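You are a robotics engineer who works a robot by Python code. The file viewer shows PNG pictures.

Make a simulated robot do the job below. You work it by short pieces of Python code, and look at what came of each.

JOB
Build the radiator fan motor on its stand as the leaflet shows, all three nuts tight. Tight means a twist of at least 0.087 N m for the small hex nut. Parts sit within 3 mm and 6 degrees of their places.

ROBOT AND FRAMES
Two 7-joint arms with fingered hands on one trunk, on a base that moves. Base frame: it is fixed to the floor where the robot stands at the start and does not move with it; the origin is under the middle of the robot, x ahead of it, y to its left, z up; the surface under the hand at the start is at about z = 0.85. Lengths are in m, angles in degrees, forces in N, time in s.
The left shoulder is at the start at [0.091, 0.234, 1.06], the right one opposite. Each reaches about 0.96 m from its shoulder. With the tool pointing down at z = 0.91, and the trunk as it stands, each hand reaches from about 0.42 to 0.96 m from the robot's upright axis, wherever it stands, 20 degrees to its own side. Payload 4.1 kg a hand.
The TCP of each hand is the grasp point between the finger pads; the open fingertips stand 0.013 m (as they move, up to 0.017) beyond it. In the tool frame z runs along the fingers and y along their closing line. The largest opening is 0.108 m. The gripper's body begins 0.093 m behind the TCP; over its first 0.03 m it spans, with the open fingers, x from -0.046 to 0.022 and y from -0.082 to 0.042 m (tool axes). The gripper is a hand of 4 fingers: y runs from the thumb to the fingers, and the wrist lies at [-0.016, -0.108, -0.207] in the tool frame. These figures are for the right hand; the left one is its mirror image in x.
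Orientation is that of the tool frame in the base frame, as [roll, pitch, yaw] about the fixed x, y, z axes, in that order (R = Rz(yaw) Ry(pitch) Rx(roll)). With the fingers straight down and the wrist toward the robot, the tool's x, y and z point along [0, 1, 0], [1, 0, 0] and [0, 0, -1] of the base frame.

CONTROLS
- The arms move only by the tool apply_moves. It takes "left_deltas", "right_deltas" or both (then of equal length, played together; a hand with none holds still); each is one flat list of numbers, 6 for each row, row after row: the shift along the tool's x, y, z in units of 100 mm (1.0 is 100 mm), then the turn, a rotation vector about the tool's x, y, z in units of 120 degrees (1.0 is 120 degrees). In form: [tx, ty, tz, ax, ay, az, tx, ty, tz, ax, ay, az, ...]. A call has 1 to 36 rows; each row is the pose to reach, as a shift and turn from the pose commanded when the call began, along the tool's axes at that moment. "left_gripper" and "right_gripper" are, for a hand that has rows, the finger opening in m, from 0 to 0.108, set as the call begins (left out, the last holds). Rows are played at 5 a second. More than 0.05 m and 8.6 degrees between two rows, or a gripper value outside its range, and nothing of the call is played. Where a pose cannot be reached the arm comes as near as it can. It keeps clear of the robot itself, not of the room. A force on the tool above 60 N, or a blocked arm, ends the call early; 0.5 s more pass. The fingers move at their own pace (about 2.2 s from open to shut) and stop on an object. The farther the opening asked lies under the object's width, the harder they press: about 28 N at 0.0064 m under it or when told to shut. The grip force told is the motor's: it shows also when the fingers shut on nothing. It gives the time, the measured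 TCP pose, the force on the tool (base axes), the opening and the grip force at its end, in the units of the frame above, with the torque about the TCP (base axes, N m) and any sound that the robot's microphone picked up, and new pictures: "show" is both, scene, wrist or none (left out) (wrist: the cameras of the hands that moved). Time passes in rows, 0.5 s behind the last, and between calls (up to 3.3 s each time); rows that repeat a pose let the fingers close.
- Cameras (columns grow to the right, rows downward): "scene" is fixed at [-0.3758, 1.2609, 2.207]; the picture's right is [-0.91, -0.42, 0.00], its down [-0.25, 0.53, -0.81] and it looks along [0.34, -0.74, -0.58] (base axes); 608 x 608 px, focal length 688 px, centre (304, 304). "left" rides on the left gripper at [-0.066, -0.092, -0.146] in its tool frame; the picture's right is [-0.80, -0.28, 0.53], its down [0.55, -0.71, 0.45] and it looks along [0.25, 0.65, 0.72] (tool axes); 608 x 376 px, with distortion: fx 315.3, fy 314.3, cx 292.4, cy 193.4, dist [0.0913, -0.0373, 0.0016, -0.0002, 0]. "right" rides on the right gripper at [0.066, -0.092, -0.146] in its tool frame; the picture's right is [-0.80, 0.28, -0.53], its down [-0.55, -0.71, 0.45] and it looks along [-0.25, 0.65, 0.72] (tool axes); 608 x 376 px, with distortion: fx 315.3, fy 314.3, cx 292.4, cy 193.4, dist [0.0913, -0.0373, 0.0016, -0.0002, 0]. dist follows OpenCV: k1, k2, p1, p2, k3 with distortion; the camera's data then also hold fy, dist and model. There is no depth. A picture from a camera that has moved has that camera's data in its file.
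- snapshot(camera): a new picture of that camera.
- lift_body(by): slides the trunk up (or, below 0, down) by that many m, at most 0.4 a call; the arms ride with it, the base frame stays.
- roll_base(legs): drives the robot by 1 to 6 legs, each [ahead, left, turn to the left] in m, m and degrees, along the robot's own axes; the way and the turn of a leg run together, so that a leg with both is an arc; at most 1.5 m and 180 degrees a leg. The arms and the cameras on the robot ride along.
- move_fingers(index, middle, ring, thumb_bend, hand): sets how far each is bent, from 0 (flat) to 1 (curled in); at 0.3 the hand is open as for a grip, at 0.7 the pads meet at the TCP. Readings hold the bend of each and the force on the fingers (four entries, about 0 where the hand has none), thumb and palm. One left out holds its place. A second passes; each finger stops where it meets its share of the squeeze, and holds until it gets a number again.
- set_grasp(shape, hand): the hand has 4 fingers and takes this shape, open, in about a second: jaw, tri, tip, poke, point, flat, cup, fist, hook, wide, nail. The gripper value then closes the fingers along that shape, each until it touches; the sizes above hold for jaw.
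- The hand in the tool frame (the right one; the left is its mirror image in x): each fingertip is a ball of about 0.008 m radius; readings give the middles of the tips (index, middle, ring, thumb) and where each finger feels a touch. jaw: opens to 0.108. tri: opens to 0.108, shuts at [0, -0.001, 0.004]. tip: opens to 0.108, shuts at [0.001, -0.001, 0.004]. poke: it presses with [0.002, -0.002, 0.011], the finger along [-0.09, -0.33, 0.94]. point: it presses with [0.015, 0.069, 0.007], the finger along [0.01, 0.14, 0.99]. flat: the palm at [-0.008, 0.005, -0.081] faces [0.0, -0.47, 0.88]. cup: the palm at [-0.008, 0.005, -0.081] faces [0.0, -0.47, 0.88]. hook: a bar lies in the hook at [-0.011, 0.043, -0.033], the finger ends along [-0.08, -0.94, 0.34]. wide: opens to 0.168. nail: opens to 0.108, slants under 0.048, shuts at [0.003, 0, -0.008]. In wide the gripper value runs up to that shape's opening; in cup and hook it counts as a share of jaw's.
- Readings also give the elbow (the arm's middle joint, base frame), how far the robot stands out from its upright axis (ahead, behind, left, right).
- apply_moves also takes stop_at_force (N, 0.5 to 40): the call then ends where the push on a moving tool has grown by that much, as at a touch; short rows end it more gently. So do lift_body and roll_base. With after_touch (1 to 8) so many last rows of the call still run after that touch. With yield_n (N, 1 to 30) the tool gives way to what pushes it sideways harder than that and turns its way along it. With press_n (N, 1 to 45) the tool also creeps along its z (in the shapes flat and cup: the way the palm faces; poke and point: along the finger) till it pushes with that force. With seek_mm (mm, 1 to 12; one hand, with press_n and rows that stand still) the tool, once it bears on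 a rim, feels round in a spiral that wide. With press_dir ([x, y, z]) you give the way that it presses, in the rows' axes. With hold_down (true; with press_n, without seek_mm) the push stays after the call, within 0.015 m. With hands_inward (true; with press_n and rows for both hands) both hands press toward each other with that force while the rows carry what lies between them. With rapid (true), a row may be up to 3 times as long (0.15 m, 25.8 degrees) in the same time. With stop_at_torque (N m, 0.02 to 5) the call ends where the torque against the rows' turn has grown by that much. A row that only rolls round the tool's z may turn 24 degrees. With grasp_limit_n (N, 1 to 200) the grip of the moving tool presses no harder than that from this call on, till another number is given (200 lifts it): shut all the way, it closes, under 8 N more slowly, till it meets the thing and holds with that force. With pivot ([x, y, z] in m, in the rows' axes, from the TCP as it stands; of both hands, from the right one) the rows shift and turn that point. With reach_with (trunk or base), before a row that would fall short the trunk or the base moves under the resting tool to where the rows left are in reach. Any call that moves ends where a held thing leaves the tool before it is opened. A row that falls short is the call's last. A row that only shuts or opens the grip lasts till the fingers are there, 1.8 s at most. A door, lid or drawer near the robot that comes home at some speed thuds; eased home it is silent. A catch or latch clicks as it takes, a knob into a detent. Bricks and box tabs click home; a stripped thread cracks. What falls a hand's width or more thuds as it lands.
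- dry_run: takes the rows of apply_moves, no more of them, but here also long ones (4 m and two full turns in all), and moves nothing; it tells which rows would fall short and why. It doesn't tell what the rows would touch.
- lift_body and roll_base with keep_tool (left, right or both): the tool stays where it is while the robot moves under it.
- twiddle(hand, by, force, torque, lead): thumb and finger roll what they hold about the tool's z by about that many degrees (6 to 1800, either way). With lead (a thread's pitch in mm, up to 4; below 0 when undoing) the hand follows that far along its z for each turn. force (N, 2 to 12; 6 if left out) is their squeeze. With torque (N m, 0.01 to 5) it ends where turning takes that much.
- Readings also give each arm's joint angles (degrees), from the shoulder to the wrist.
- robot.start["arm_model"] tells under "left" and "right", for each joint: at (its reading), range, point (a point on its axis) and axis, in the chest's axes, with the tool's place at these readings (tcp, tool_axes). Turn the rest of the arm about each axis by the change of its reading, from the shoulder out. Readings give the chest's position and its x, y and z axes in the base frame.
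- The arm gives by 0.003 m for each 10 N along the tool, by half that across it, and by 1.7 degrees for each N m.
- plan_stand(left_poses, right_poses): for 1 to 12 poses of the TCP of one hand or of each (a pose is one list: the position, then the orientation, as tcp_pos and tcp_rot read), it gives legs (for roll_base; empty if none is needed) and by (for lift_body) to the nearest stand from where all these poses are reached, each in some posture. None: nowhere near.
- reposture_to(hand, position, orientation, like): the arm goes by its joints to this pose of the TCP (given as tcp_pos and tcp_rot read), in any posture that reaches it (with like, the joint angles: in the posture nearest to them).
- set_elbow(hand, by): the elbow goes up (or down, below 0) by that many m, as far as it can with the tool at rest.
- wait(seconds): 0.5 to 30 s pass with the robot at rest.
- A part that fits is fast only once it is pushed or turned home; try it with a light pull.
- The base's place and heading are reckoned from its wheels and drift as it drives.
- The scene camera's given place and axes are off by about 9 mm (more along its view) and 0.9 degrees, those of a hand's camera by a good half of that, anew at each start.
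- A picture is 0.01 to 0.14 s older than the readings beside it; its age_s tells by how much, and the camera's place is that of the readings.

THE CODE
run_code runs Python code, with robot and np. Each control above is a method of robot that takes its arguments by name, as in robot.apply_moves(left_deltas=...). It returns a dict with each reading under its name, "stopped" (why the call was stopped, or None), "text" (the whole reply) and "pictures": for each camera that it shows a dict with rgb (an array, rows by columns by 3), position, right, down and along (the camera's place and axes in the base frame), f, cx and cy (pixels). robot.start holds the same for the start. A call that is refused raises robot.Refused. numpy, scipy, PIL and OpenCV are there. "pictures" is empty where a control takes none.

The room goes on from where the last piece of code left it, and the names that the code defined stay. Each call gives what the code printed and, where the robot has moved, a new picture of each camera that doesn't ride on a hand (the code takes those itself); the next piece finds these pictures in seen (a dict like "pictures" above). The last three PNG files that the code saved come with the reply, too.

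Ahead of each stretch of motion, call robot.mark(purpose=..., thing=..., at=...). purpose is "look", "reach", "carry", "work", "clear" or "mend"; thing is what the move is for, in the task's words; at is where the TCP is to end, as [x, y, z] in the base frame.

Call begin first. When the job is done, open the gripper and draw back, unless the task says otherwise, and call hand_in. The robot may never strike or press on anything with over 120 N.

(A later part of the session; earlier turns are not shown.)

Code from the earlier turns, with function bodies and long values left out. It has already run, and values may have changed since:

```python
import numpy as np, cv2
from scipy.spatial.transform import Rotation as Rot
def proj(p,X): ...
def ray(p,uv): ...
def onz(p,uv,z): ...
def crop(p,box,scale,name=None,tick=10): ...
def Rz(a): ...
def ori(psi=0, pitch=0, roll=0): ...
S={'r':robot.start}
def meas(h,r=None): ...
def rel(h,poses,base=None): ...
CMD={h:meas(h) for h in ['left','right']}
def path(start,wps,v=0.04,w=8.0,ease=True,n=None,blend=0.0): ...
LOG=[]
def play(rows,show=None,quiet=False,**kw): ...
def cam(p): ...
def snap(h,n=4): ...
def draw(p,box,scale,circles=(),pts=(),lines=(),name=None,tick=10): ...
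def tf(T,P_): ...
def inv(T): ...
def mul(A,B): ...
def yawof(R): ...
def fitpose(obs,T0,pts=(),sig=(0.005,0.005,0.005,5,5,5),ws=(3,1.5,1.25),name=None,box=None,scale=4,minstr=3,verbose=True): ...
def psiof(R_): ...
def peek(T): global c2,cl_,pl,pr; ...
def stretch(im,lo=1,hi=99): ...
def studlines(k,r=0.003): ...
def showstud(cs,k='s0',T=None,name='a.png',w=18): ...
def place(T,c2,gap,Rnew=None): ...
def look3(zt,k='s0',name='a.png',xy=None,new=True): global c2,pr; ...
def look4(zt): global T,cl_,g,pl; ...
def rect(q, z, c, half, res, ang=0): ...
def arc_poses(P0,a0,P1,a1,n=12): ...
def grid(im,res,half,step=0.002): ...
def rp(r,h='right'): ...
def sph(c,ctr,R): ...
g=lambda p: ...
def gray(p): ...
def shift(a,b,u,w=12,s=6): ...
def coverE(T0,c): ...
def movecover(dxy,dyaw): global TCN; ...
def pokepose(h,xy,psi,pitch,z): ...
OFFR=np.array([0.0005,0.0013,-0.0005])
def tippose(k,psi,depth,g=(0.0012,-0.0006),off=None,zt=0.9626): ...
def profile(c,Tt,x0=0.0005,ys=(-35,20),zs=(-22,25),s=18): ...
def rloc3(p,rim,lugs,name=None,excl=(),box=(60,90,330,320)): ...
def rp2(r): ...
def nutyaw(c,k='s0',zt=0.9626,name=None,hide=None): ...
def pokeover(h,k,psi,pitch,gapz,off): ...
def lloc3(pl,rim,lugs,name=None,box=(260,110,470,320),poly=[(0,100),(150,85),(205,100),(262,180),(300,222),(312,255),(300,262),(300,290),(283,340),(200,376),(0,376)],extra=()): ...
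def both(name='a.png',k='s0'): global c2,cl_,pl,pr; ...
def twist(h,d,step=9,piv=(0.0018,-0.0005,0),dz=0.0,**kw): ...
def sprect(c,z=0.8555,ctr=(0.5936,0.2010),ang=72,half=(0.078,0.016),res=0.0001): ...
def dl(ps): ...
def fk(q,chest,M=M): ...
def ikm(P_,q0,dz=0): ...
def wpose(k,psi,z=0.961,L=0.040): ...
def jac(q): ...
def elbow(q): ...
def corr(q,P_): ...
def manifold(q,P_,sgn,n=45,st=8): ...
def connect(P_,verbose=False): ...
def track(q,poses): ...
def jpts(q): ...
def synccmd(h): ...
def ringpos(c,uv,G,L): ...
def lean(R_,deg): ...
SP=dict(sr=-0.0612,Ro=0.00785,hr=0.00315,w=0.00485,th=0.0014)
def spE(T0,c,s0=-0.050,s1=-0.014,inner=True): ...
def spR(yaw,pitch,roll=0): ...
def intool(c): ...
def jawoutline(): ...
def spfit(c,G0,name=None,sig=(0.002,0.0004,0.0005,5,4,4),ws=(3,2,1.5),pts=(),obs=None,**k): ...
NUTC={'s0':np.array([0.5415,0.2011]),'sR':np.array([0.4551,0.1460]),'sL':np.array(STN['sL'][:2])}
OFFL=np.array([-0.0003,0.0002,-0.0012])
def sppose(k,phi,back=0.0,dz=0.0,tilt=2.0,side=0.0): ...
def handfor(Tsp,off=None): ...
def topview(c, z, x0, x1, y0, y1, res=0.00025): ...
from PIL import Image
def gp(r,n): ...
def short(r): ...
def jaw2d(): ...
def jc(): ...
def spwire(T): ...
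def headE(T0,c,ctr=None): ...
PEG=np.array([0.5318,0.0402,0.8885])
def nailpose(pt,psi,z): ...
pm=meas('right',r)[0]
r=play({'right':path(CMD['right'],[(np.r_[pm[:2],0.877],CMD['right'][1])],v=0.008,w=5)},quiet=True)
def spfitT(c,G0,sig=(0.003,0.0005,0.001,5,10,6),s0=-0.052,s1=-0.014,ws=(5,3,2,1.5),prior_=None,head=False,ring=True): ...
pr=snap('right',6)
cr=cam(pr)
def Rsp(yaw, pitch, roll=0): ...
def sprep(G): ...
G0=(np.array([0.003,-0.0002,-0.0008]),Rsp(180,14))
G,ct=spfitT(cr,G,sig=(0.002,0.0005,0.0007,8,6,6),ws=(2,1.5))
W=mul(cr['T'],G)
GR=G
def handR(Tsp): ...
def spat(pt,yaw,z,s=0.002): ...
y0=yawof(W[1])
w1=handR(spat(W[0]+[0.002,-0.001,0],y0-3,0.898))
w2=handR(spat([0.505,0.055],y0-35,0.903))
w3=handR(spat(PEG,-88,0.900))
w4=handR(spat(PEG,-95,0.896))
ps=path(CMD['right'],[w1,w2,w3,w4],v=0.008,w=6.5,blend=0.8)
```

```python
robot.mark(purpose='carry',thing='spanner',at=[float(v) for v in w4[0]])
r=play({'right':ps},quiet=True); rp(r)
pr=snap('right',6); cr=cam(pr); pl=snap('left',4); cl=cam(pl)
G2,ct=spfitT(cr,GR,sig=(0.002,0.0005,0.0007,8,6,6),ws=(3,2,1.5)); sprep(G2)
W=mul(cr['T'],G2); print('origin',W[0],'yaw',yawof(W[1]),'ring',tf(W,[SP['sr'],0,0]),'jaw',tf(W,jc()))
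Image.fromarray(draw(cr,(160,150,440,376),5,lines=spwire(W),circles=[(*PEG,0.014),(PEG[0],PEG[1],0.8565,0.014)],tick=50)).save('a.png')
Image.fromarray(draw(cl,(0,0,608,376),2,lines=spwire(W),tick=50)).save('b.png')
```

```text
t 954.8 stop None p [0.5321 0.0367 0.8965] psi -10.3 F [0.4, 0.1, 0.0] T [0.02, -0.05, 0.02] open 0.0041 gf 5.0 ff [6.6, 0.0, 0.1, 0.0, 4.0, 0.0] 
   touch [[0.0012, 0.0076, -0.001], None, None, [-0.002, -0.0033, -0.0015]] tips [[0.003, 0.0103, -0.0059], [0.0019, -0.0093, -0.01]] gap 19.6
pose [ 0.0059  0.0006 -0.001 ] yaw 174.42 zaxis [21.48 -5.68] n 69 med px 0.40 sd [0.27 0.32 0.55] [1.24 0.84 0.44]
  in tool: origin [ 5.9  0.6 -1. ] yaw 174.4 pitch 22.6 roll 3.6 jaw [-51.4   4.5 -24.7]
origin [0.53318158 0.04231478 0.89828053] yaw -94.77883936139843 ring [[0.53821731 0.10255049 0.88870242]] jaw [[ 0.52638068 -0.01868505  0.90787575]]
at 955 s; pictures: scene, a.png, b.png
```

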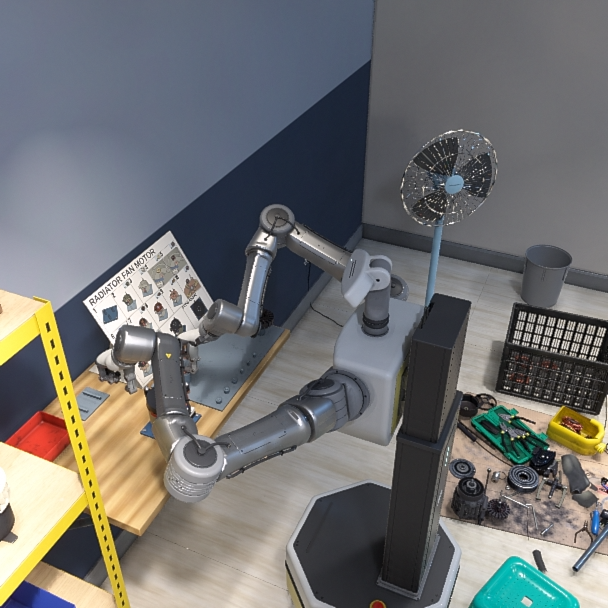

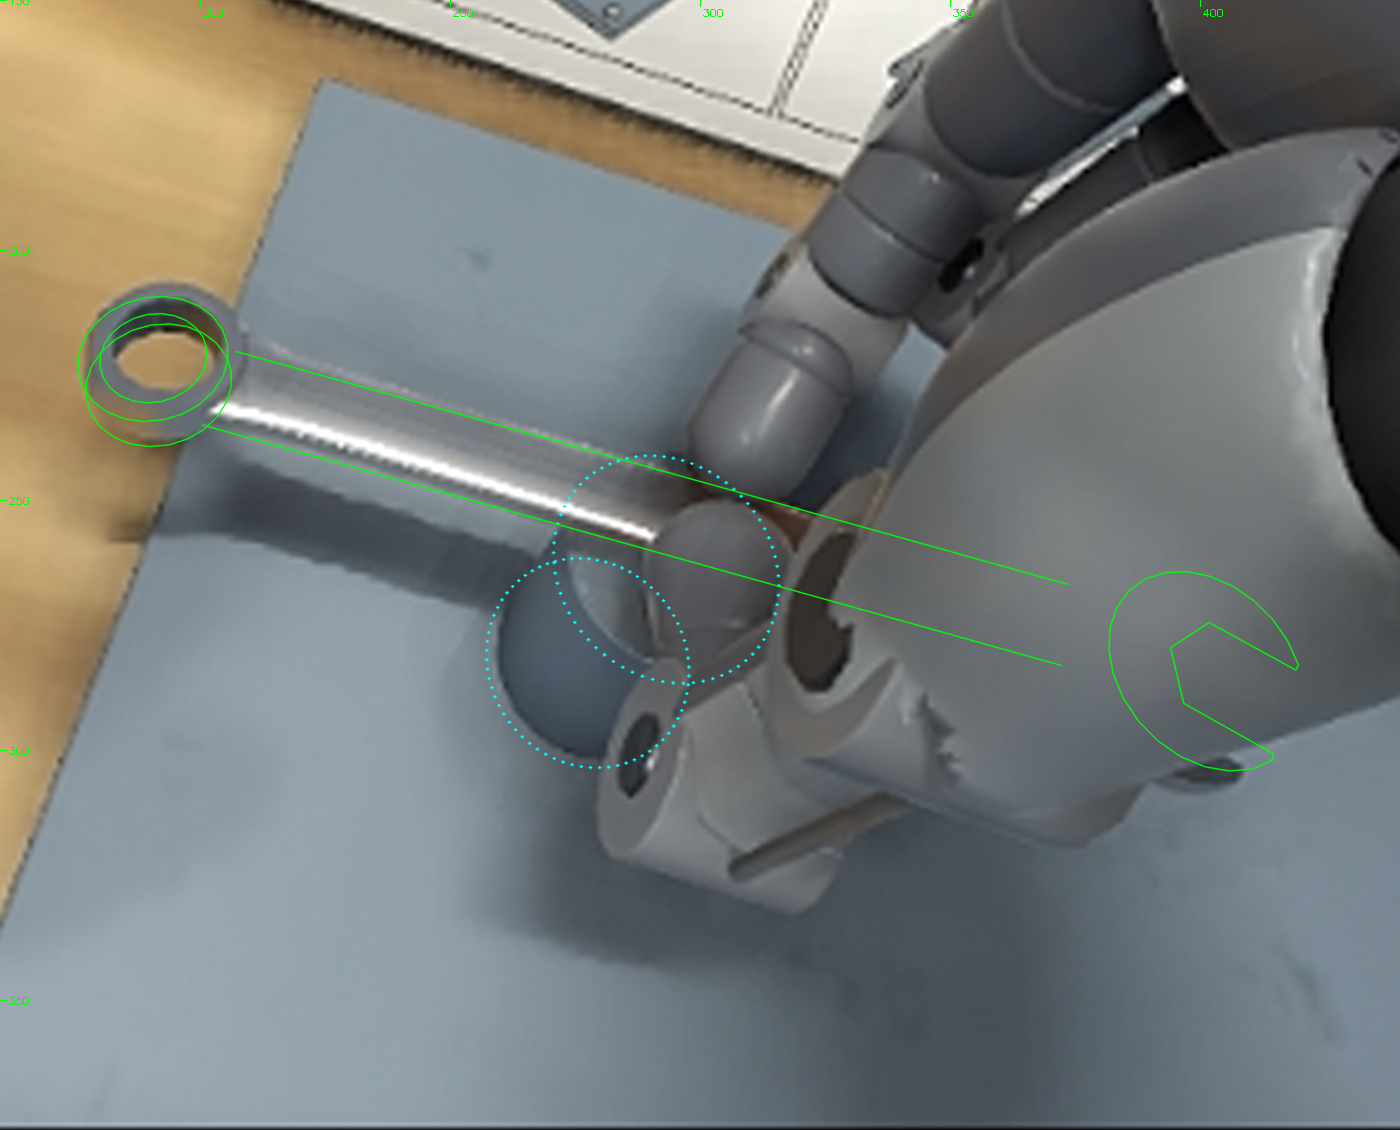

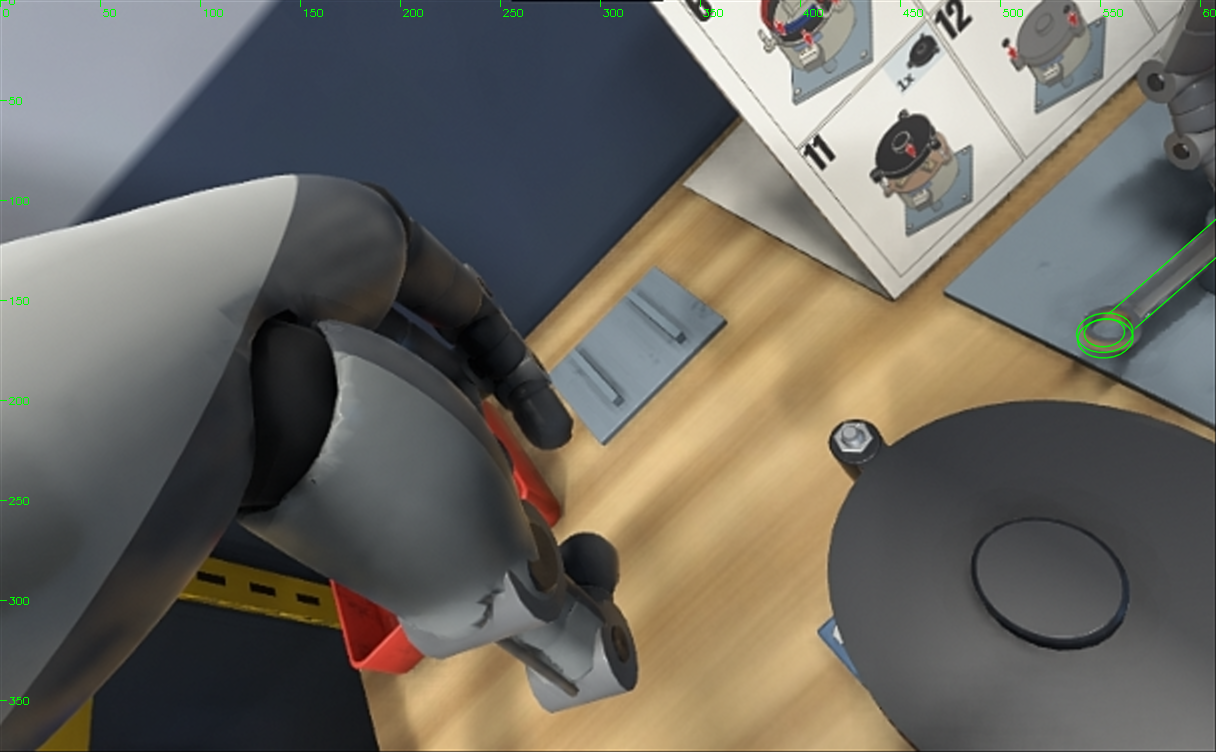

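```python
pm=meas('right',S['r'])[0]
tgt=(np.r_[CMD['right'][0][:2]+[-0.0003,-0.0028],0.8875],CMD['right'][1])
mid=(np.r_[tgt[0][:2],0.8935],tgt[1])
r=play({'right':path(CMD['right'],[mid,tgt],v=0.003,w=5)},quiet=True,stop_at_force=2.0); rp(r)
pr=snap('right',6); cr=cam(pr)
Wg=(np.array([0.5322,0.0385,0.890]),Rz(-94))
Image.fromarray(draw(cr,(160,150,440,376),5,lines=spwire(Wg),circles=[(*PEG,0.013),(PEG[0],PEG[1],0.8565,0.013)],tick=50)).save('a.png')
```

```text
CMD reset to measured
t 956.3 stop stopped in row 5 (right hand): the force on the tool changed by as much as was asked; the commanded pose now lies on the row's line, as far along as the tool got p [0.5305 0.035  0.8908] psi -10.2 F [-0.1, 0.6, 0.1] T [0.02, -0.02, -0.02] open 0.0031 gf 4.7 ff [8.2, 0.1, 0.0, 0.1, 4.3, 0.1] 
   touch [[-0.0004, 0.0062, -0.001], None, None, [-0.0007, -0.003, -0.0013]] tips [[0.003, 0.0112, -0.0067], [0.0019, -0.0093, -0.01]] gap 20.5
at 956 s; pictures: scene, a.png
```

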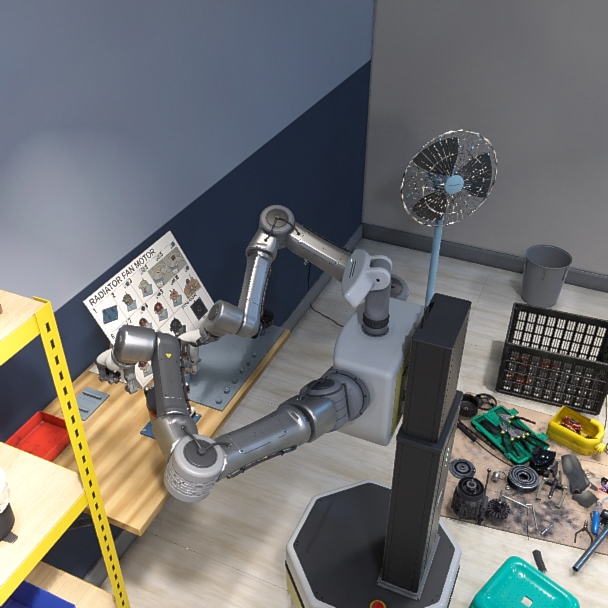

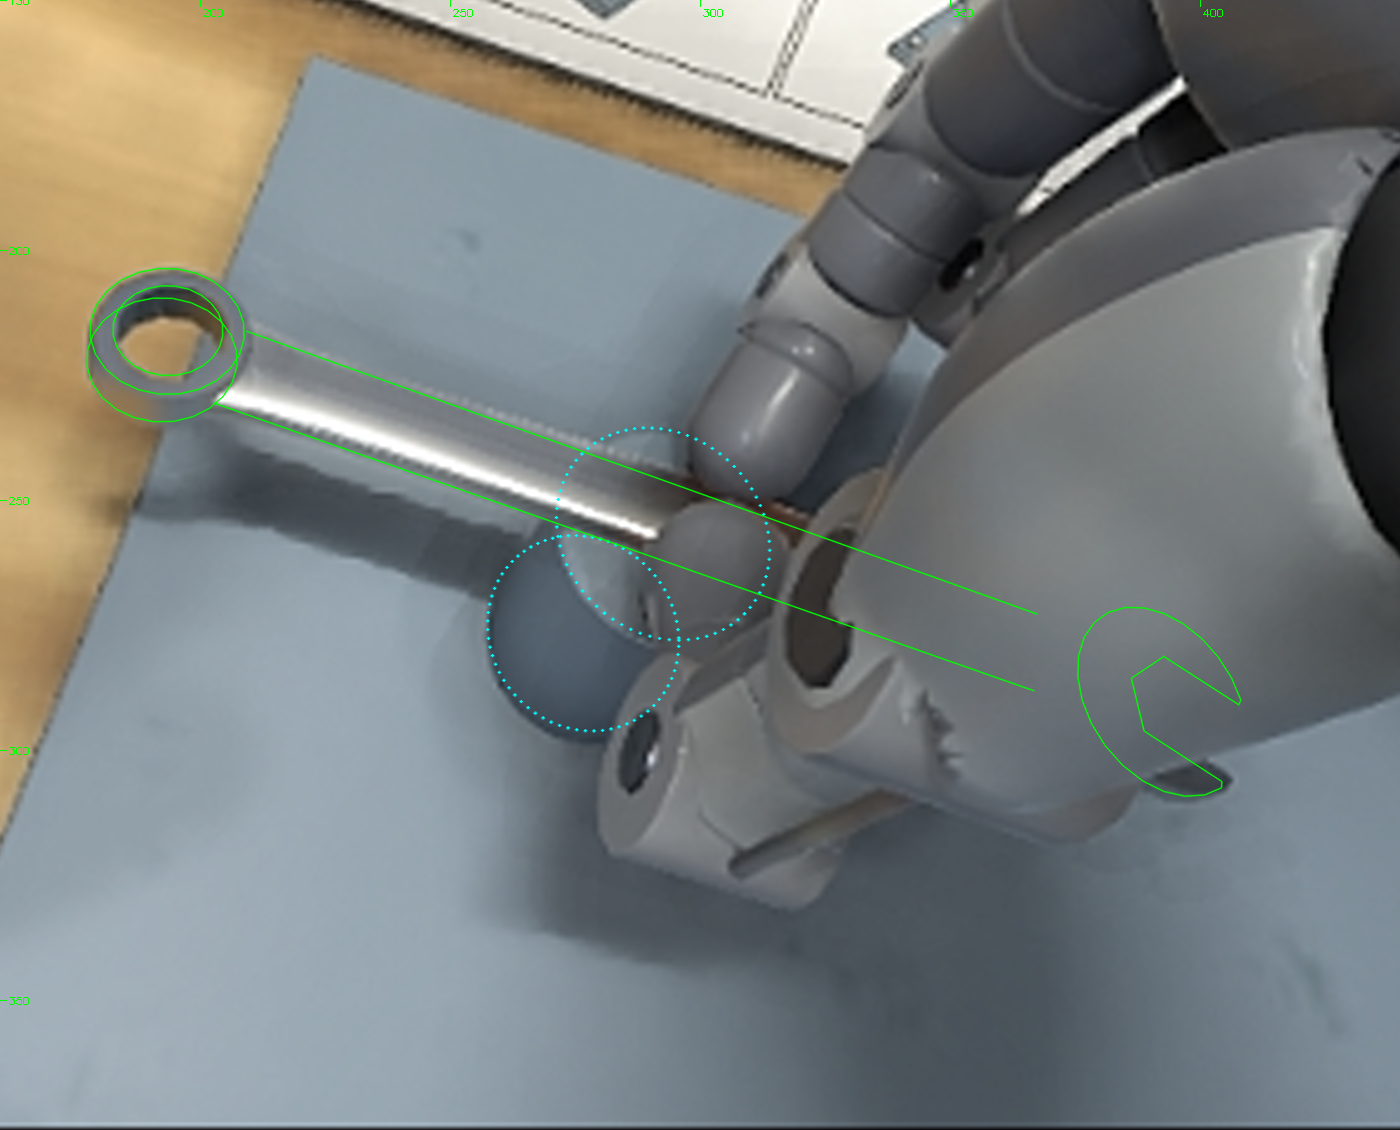

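```python
p_,R_=CMD['right']
robot.mark(purpose='clear',thing='spanner',at=[float(p_[0]),float(p_[1]),0.91])
ps=[(p_+[0,0,-0.0008],R_)]*3+[(p_+[0,0,0.002],R_),(p_+[0,-0.001,0.008],R_),(p_+[0,-0.003,0.02],R_)]
r=play({'right':ps},quiet=True,right_gripper=0.024); rp(r)
pr=snap('right',6); cr=cam(pr)
Image.fromarray(draw(cr,(160,150,440,376),5,lines=spwire(Wg),circles=[(*PEG,0.013),(PEG[0],PEG[1],0.8565,0.013)],tick=50)).save('a.png')
```

```text
t 959.2 stop None p [0.53   0.0311 0.9107] psi -10.1 F [0.2, 0.2, -0.8] T [-0.01, -0.01, -0.01] open 0.0245 gf 0.0 ff [0.0, 0.0, 0.1, 0.0, 0.0, 0.0] 
   touch None tips [[0.002, 0.0202, -0.0092], [-0.0002, -0.0203, -0.009]] gap 40.5
at 959 s; pictures: scene, a.png
```

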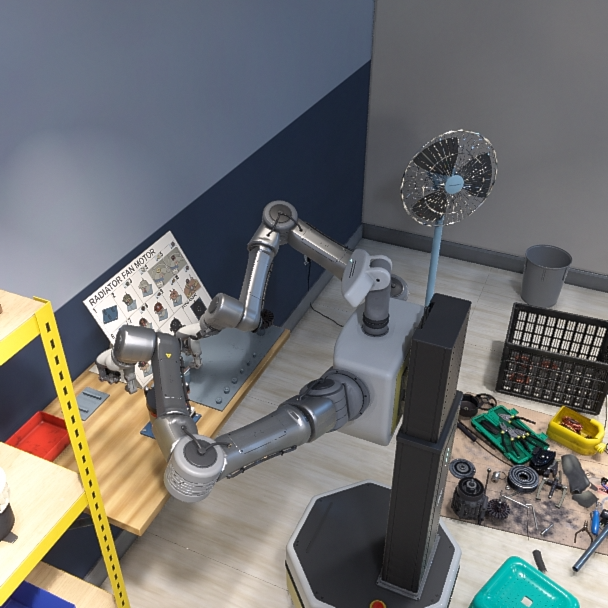

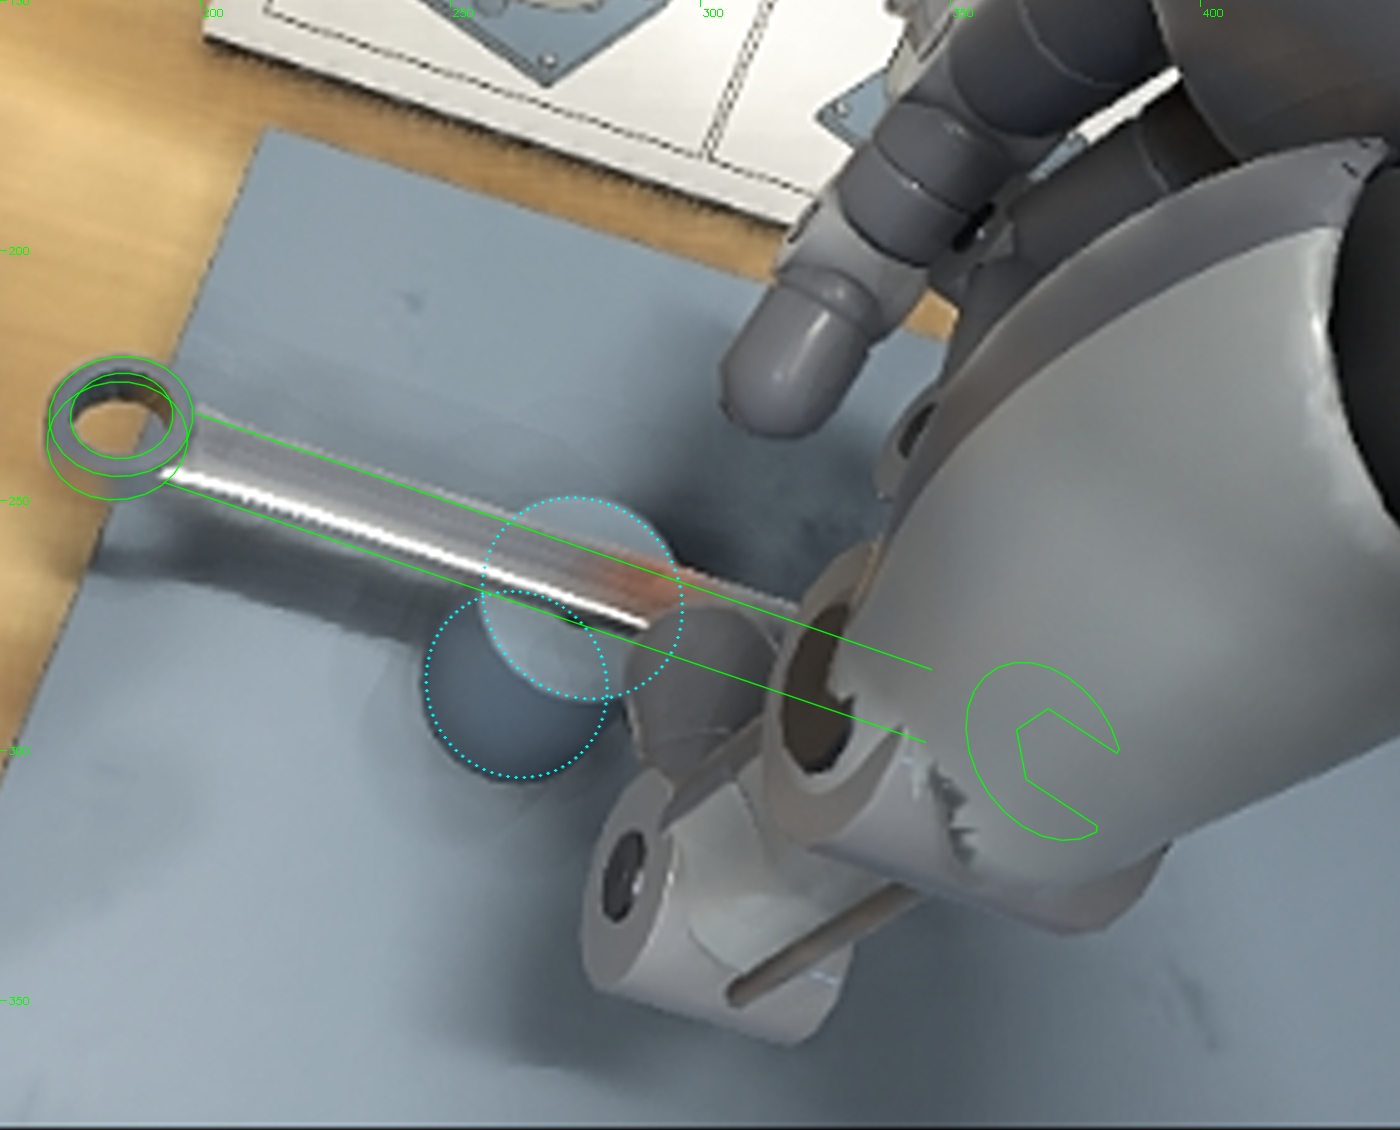

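```python
Wp=(np.array([0.5328,0.0387,0.890]),Rz(-94))
for it in range(2): Wp=fitpose([(cr,spE(Wp,cr,-0.05,-0.016))],(np.r_[Wp[0][:2],0.8902],Rz(yawof(Wp[1]))),sig=(0.002,0.002,0.0005,1,1,3),ws=(2,1.5),minstr=3)
ctR=intool(cr)
def vcam(Tt,ct_):
    c=dict(ct_); c['position']=tf(Tt,ct_['position'])[0]
    for kk in ('right','down','along'): c[kk]=Tt[1]@np.array(ct_[kk])
    return c
N3=np.array([np.r_[NUTC[k],0.96] for k in ('sR','s0','sL')])
for p,psi,pit in [((0.44,0.03,0.93),-5,10),((0.44,0.04,0.93),10,15),((0.45,0.04,0.93),25,15),((0.47,0.03,0.93),40,15),((0.50,0.02,0.93),60,15),((0.44,0.05,0.94),30,20)]:
    Tt=(np.array(p),ori(psi,pit)); c=vcam(Tt,ctR)
    t=robot.dry_run(right_deltas=rel('right',[Tt]))['text'].split('\n')[0]
    print(p,psi,pit,'cam',c['position'].round(3),proj(c,N3).round().tolist(),np.linalg.norm(N3-c['position'],axis=1).round(3),t[:80])
ql=np.array(S['r']['left_joint angles'])
for k,phis in (('sR',(171,231)),('s0',(159,219)),('sL',(186,246))):
    for phi in phis:
        o=[]
        for d in (0,-25,-50):
            jd=phi+15+d; psi=jd+90-360; u=np.array([np.cos(np.radians(jd)),np.sin(np.radians(jd)),0])
            P_=(np.r_[NUTC[k],0.965]-0.092*u,ori(psi)); q,m,j=ikm(P_,ql); o.append((P_[0][:2].round(3).tolist(),round(psi),round(m),int(j)))
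        print(k,phi,o)
```

```text
pose [0.5345 0.0384 0.8903] yaw -91.40 zaxis [ 3.13 -1.06] n 100 med px 0.30 sd [0.27 0.08 0.47] [0.58 0.67 0.36]
pose [0.5346 0.0384 0.8902] yaw -91.32 zaxis [ 3.09 -1.14] n 100 med px 0.32 sd [0.27 0.08 0.47] [0.57 0.67 0.36]
(0.44, 0.03, 0.93) -5 10 cam [0.33  0.11  1.056] [[130.0, 86.0], [108.0, -38.0], [-194.0, -112.0]] [0.162 0.249 0.215] every row is in reach
(0.44, 0.04, 0.93) 10 15 cam [0.303 0.087 1.046] [[191.0, 88.0], [194.0, 14.0], [3.0, -71.0]] [0.184 0.278 0.243] every row is in reach
(0.45, 0.04, 0.93) 25 15 cam [0.306 0.05  1.046] [[215.0, 89.0], [242.0, 41.0], [94.0, -43.0]] [0.197 0.293 0.268] every row is in reach
(0.47, 0.03, 0.93) 40 15 cam [0.328 0.002 1.046] [[216.0, 77.0], [268.0, 56.0], [144.0, -30.0]] [0.21  0.304 0.296] every row is in reach
(0.5, 0.02, 0.93) 60 15 cam [ 0.376 -0.055  1.046] [[223.0, 64.0], [298.0, 75.0], [202.0, -6.0]] [0.232 0.317 0.332] every row is in reach
(0.44, 0.05, 0.94) 30 20 cam [0.287 0.042 1.044] [[235.0, 120.0], [258.0, 82.0], [138.0, 12.0]] [0.215 0.312 0.284] every row is in reach
sR 171 [([0.547, 0.156], -84, 36, 4), ([0.542, 0.116], -109, 34, 6), ([0.521, 0.082], -134, 25, 6)]
sR 231 [([0.493, 0.23], -24, 9, 4), ([0.525, 0.206], -49, 20, 4), ([0.544, 0.171], -74, 32, 4)]
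s0 159 [([0.633, 0.191], -96, 31, 6), ([0.62, 0.154], -121, 21, 6), ([0.593, 0.125], -146, 14, 6)]
s0 219 [([0.596, 0.276], -36, 33, 4), ([0.622, 0.246], -61, 48, 4), ([0.633, 0.208], -86, 36, 6)]
sL 186 [([0.541, 0.289], -69, 39, 4), ([0.547, 0.249], -94, 33, 6), ([0.535, 0.211], -119, 24, 6)]
sL 246 [([0.469, 0.346], -9, 12, 4), ([0.506, 0.332], -34, 23, 4), ([0.534, 0.303], -59, 35, 4)]
at 959 s; pictures: scene
```

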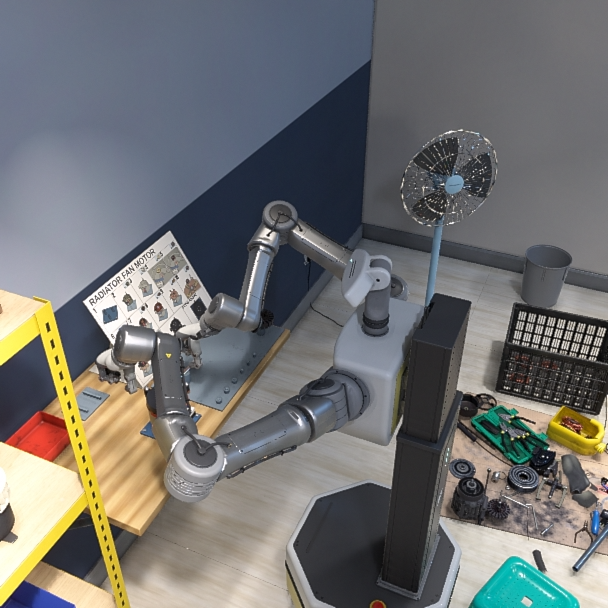

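```python
RW=(np.array([0.47,-0.13,0.965]),ori(45,15))
psiL=yawof(Wp[1])+90
PG=tf(Wp,[-0.032,0,0])[0]
L1=(np.r_[PG[:2]-OFFL[:2],0.925],ori(psiL))
robot.mark(purpose='reach',thing='spanner',at=[float(v) for v in np.r_[L1[0][:2],0.895]])
r=robot.set_grasp(shape='tri',hand='left'); S['r']=r; LOG.append(r); print(r['left_fingertips'])
pr_=path(CMD['right'],[(np.array([0.52,-0.01,0.945]),ori(0,5)),RW],v=0.03,w=7,blend=0.8)
pl_=path(CMD['left'],[(np.array([0.548,0.125,1.015]),ori(-6)),(np.r_[L1[0][:2]+[0.002,0.006],0.975],ori(psiL)),L1],v=0.028,w=6,blend=0.9)
lag=3; n=max(len(pr_),len(pl_)+lag)
pr_+=[pr_[-1]]*(n-len(pr_)); pl_=[CMD['left']]*lag+pl_; pl_+=[pl_[-1]]*(n-len(pl_))
t=robot.dry_run(left_deltas=rel('left',pl_),right_deltas=rel('right',pr_))['text']; print(n,t[:200])
for a,b in zip(pl_,pr_): print(a[0].round(3),b[0].round(3),np.linalg.norm(tf(a,[-0.066,-0.092,-0.146])[0]-tf(b,[0.066,-0.092,-0.146])[0]).round(3))
```

```text
[[-0.0083, 0.0578, 0.0054], [0.0101, 0.0555, 0.0046], [0.0269, -0.0074, -0.059], [0.0076, -0.0587, 0.0021]]
14 every row is in reach
left fingertips at the last pose, as now bent (base frame): [[0.595, 0.062, 0.921], [0.592, 0.08, 0.921], [0.529, 0.098, 0.986], [0.478, 0.079, 0.923]]
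right fingertips at the la
[0.555 0.27  1.02 ] [0.528 0.024 0.918] 0.182
[0.555 0.27  1.02 ] [0.525 0.008 0.93 ] 0.187
[0.555 0.27  1.02 ] [ 0.52  -0.007  0.941] 0.195
[0.554 0.256 1.02 ] [ 0.514 -0.023  0.947] 0.205
[0.553 0.23  1.019] [ 0.508 -0.04   0.95 ] 0.21
[0.552 0.204 1.018] [ 0.501 -0.056  0.953] 0.216
[0.551 0.178 1.017] [ 0.494 -0.073  0.955] 0.223
[0.549 0.152 1.016] [ 0.487 -0.089  0.958] 0.23
[0.547 0.128 1.011] [ 0.48  -0.106  0.961] 0.236
[0.544 0.106 0.999] [ 0.473 -0.123  0.964] 0.242
[0.54  0.088 0.982] [ 0.47  -0.13   0.965] 0.232
[0.537 0.076 0.961] [ 0.47  -0.13   0.965] 0.217
[0.536 0.072 0.937] [ 0.47  -0.13   0.965] 0.211
[0.536 0.07  0.925] [ 0.47  -0.13   0.965] 0.21
at 960 s; pictures: scene
```

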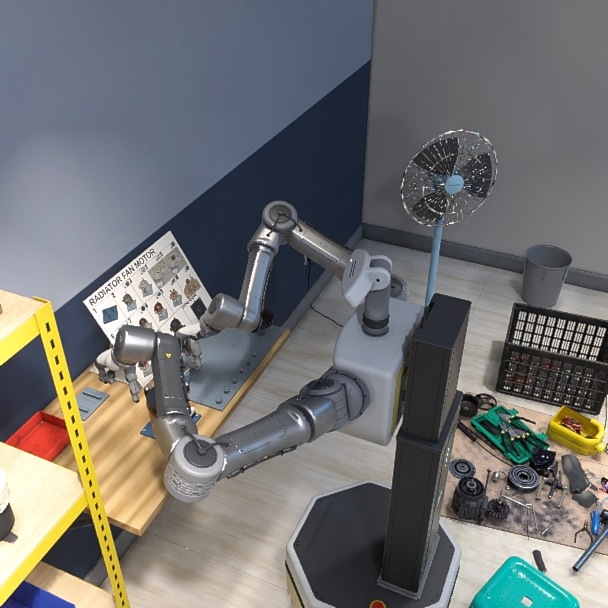

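```python
r=play({'left':pl_,'right':pr_},left_gripper=0.026,right_gripper=0.004,quiet=True); rp(r,'left'); print(r['left_fingertips'])
pl=snap('left',10); cl=cam(pl); pr=snap('right',10); cr=cam(pr)
Image.fromarray(draw(cl,(200,100,500,340),4,lines=spwire(Wp),circles=[(*PEG,0.013)],tick=50)).save('a.png')
Image.fromarray(draw(cr,(0,0,608,376),2,lines=spwire(Wp),circles=[(*PEG,0.013)],tick=50)).save('b.png')
```

```text
t 964.1 stop None p [0.5368 0.0712 0.927 ] psi -1.4 F [0.3, 0.1, -0.1] T [0.01, 0.0, -0.01] open 0.0248 gf 0.1 ff [0.0, 0.1, 0.0, 0.0, 0.0, 0.1] 
   touch None tips [[-0.0107, 0.0203, 0.0044], [0.0011, -0.0222, 0.0029]] gap 42.5
[[-0.0107, 0.0203, 0.0044], [0.01, 0.0208, 0.0042], [0.0269, -0.0074, -0.059], [0.0011, -0.0222, 0.0029]]
at 964 s; pictures: scene, a.png, b.png
```

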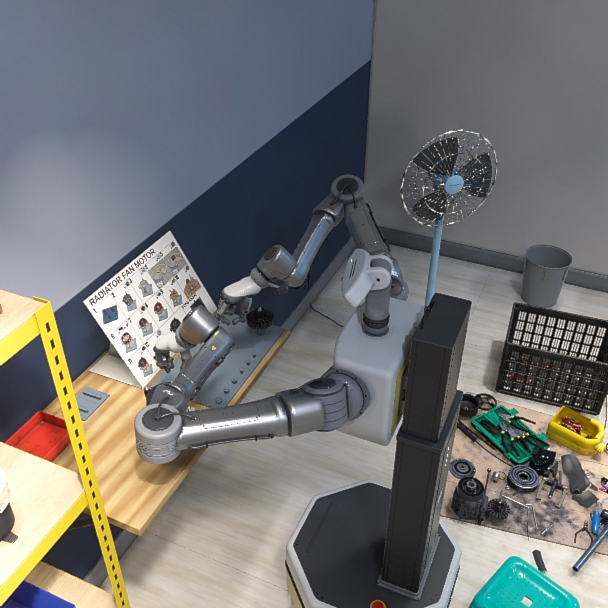

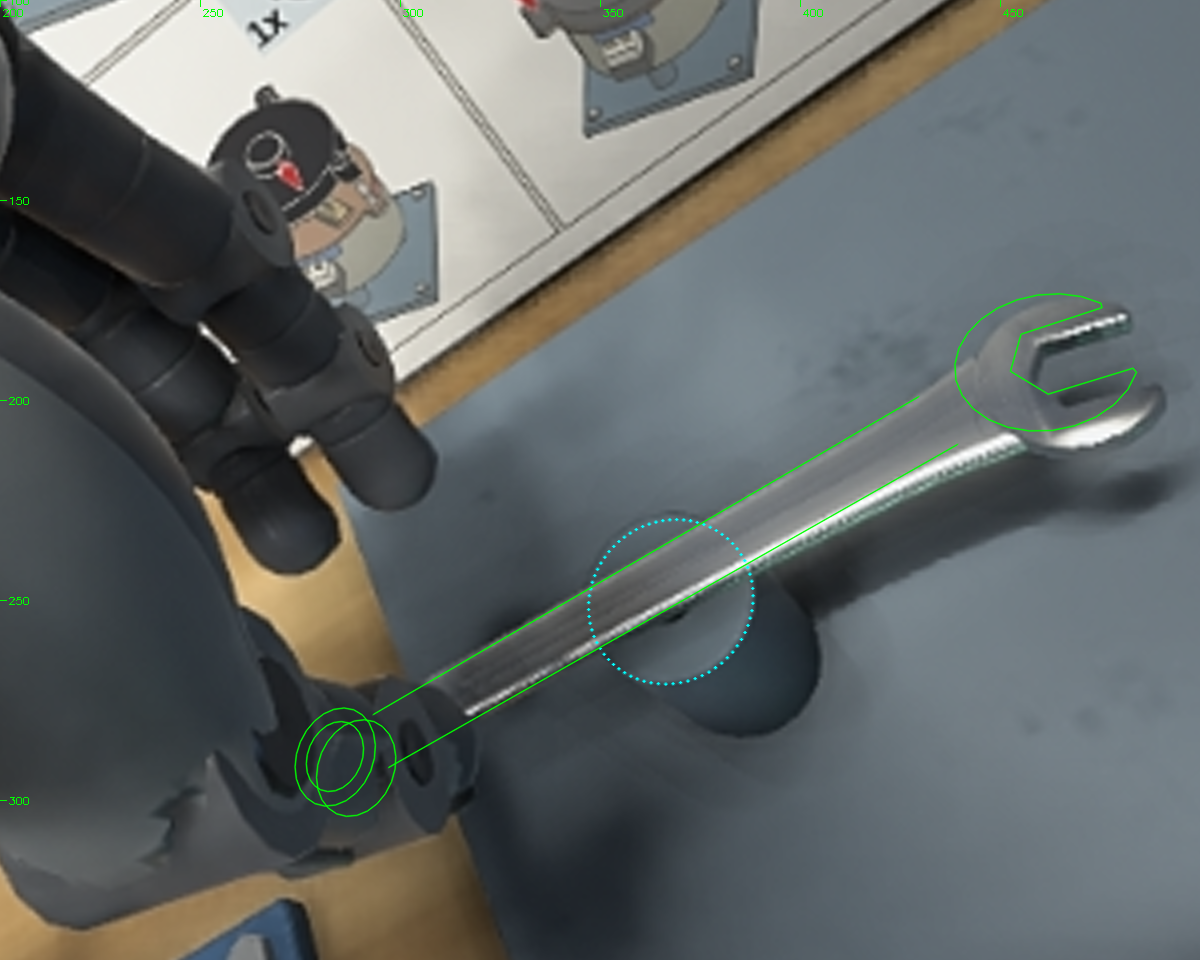

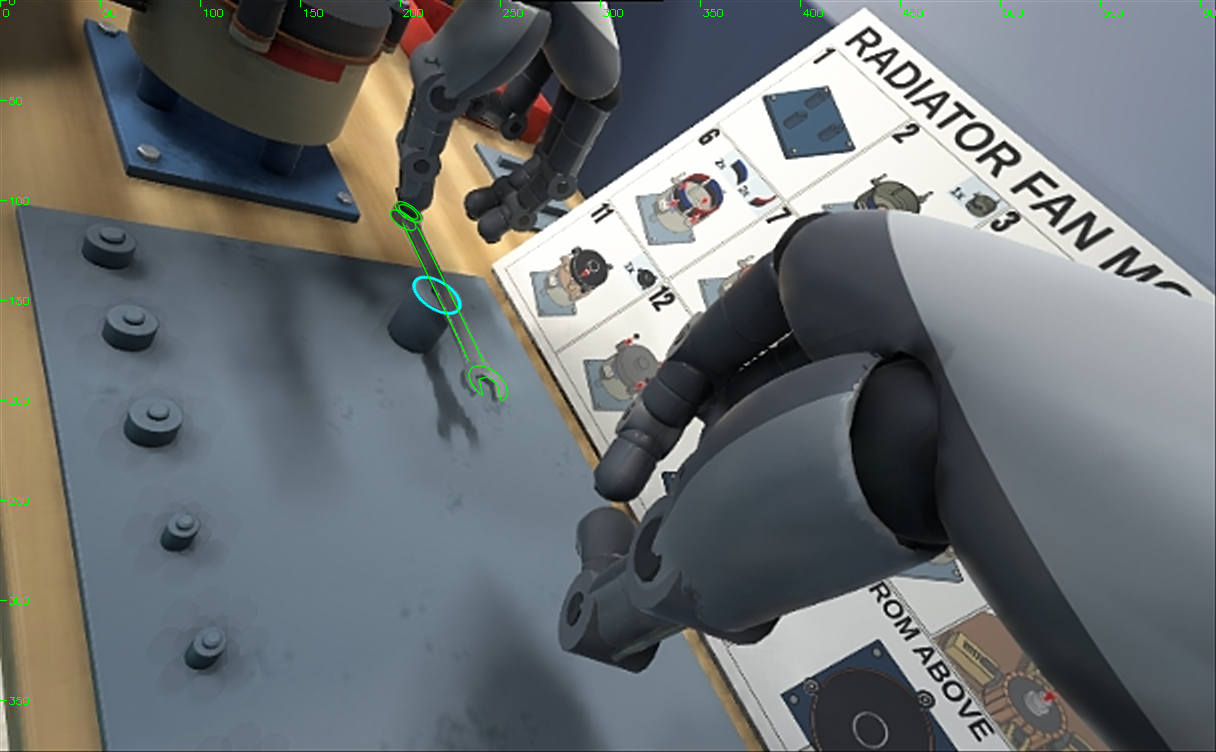

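```python
A=draw(cr,(185,85,275,210),8,lines=spwire(Wp),circles=[(*PEG,0.013),(PEG[0],PEG[1],0.8565,0.013)],tick=10)
B=crop(cr,(185,85,275,210),8,None,10)
Image.fromarray(np.hstack([A,B])).save('a.png')
Image.fromarray(crop(cl,(420,160,510,225),14,None,10)).save('b.png')
```

```text
at 964 s; pictures: a.png, b.png
```

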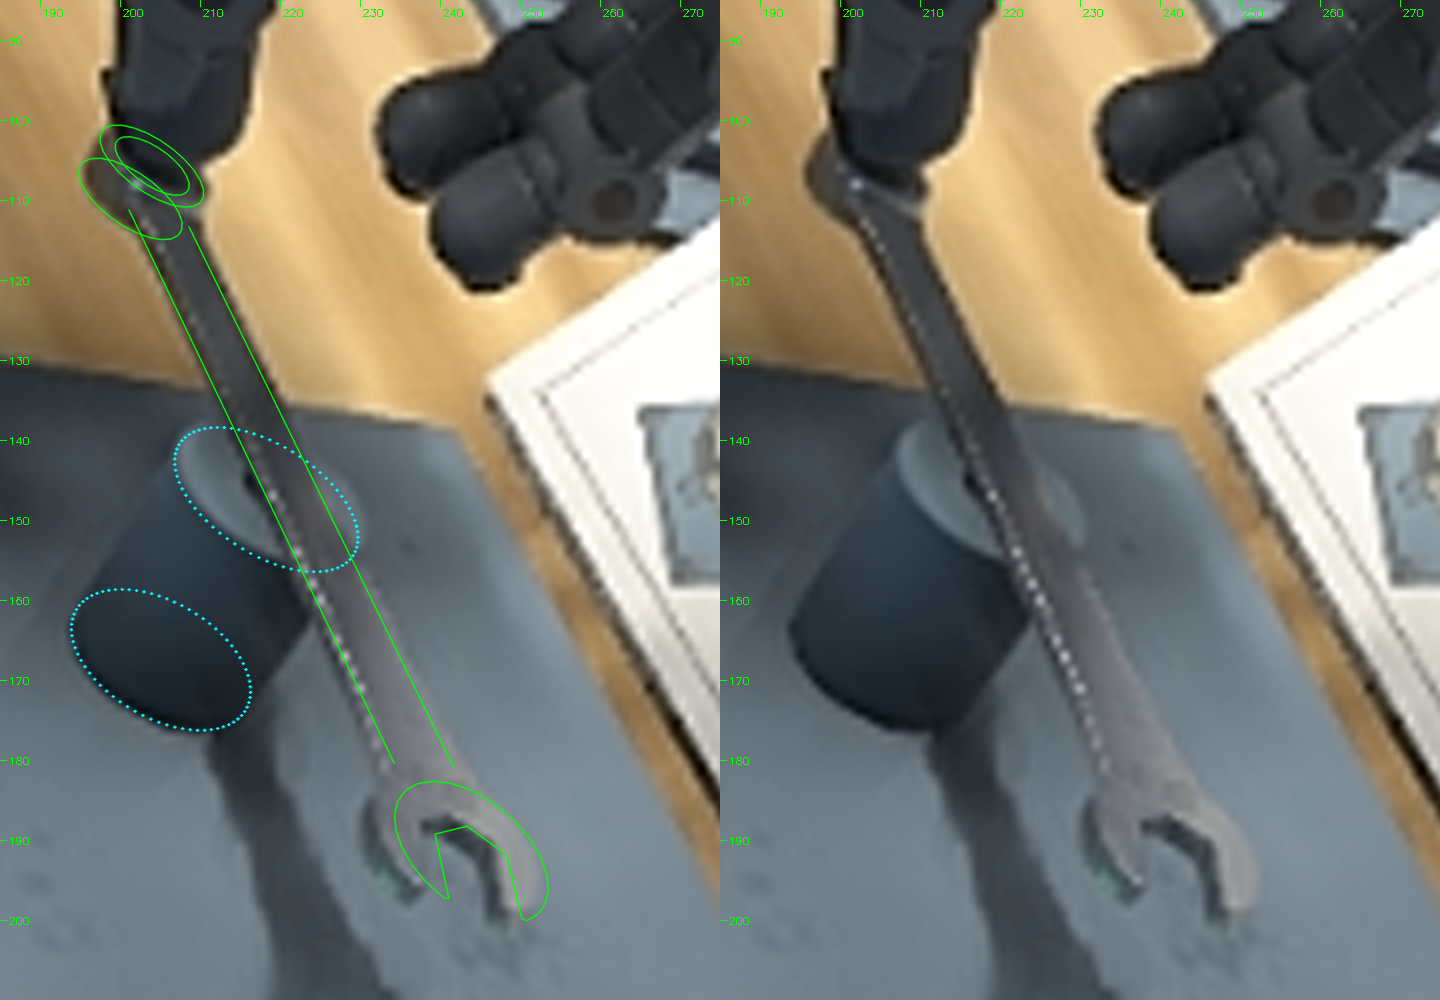

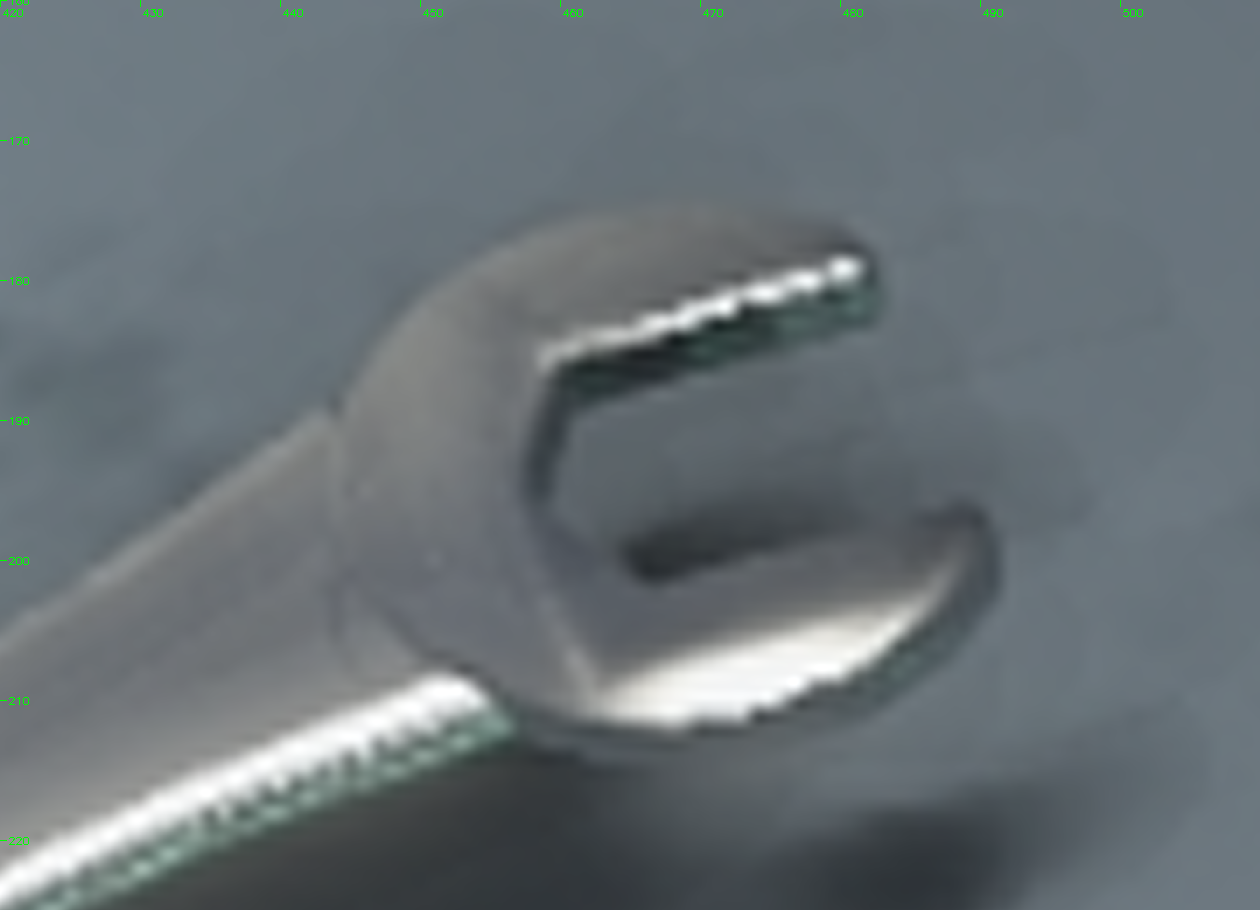

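```python
def tri2(cs,uvs):
    A=np.zeros((3,3)); b=np.zeros(3)
    for c,uv in zip(cs,uvs):
        d=ray(c,np.array([uv],float))[0]; d/=np.linalg.norm(d); M=np.eye(3)-np.outer(d,d); A+=M; b+=M@c['position']
    X=np.linalg.solve(A,b); return X,[np.round(proj(c,X)[0]-uv,2) for c,uv in zip(cs,uvs)]
P={'tipA':((482,179.5),(248.3,199.3)),'tipB':((489,196.7),(237.8,195.2)),'thA':((458.8,186),(245.8,191)),'apex':((457,195.5),(240.3,186.8)),'thB':((466,202),(235,188))}
X={}
for k,(a,b) in P.items():
    X[k],e=tri2([cl,cr],[a,b]); print(k,X[k].round(4),e,'model frame',(tf(inv(Wp),X[k])[0]*1000).round(1))
print((jaw2d()[:5]*1000).round(1))
for z in (0.890,0.8923):
    Y={k:onz(cl,np.array([v[0]]),z)[0] for k,v in P.items()}
    d=(Y['tipA']+Y['tipB']-Y['thA']-Y['thB']); print(z,'slot dir',np.degrees(np.arctan2(d[1],d[0])),'w',np.linalg.norm(Y['tipA']-Y['tipB']),np.linalg.norm(Y['thA']-Y['thB']),'len',np.linalg.norm(d)/2)
Image.fromarray(np.vstack([topview(cl,0.8915,0.50,0.57,-0.04,0.10,0.0002).transpose(1,0,2),topview(cr,0.8915,0.50,0.57,-0.04,0.10,0.0002).transpose(1,0,2)]).repeat(2,0).repeat(2,1)).save('a.png')
```

```text
tipA [ 0.5303 -0.0329  0.8929] [array([-0.04, -0.22]), array([-0.12, -0.  ])] model frame [71.3 -2.8  3.9]
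tipB [ 0.5193 -0.0287  0.8943] [array([0.05, 0.24]), array([0.14, 0.01])] model frame [ 67.4 -14.    4.6]
thA [ 0.5338 -0.0223  0.8923] [array([0.12, 0.63]), array([0.37, 0.01])] model frame [60.6  0.5  3.3]
apex [ 0.5287 -0.0179  0.8935] [array([0.19, 0.99]), array([0.57, 0.02])] model frame [56.4 -4.7  4.1]
thB [ 0.5229 -0.0189  0.8928] [array([0.36, 1.8 ]), array([1.04, 0.06])] model frame [ 57.5 -10.5   3.1]
[[67.7 -8.6]
 [57.8 -6. ]
 [56.2 -0.1]
 [60.6  4.1]
 [70.4  1.5]]
0.89 slot dir -110.19521319713365 w 0.011002248398043047 0.010704553299213318 len 0.01098969373158022
0.8923 slot dir -110.19521319713412 w 0.010860128234545916 0.010566278574810737 len 0.010847735741412262
at 964 s; pictures: a.png
```

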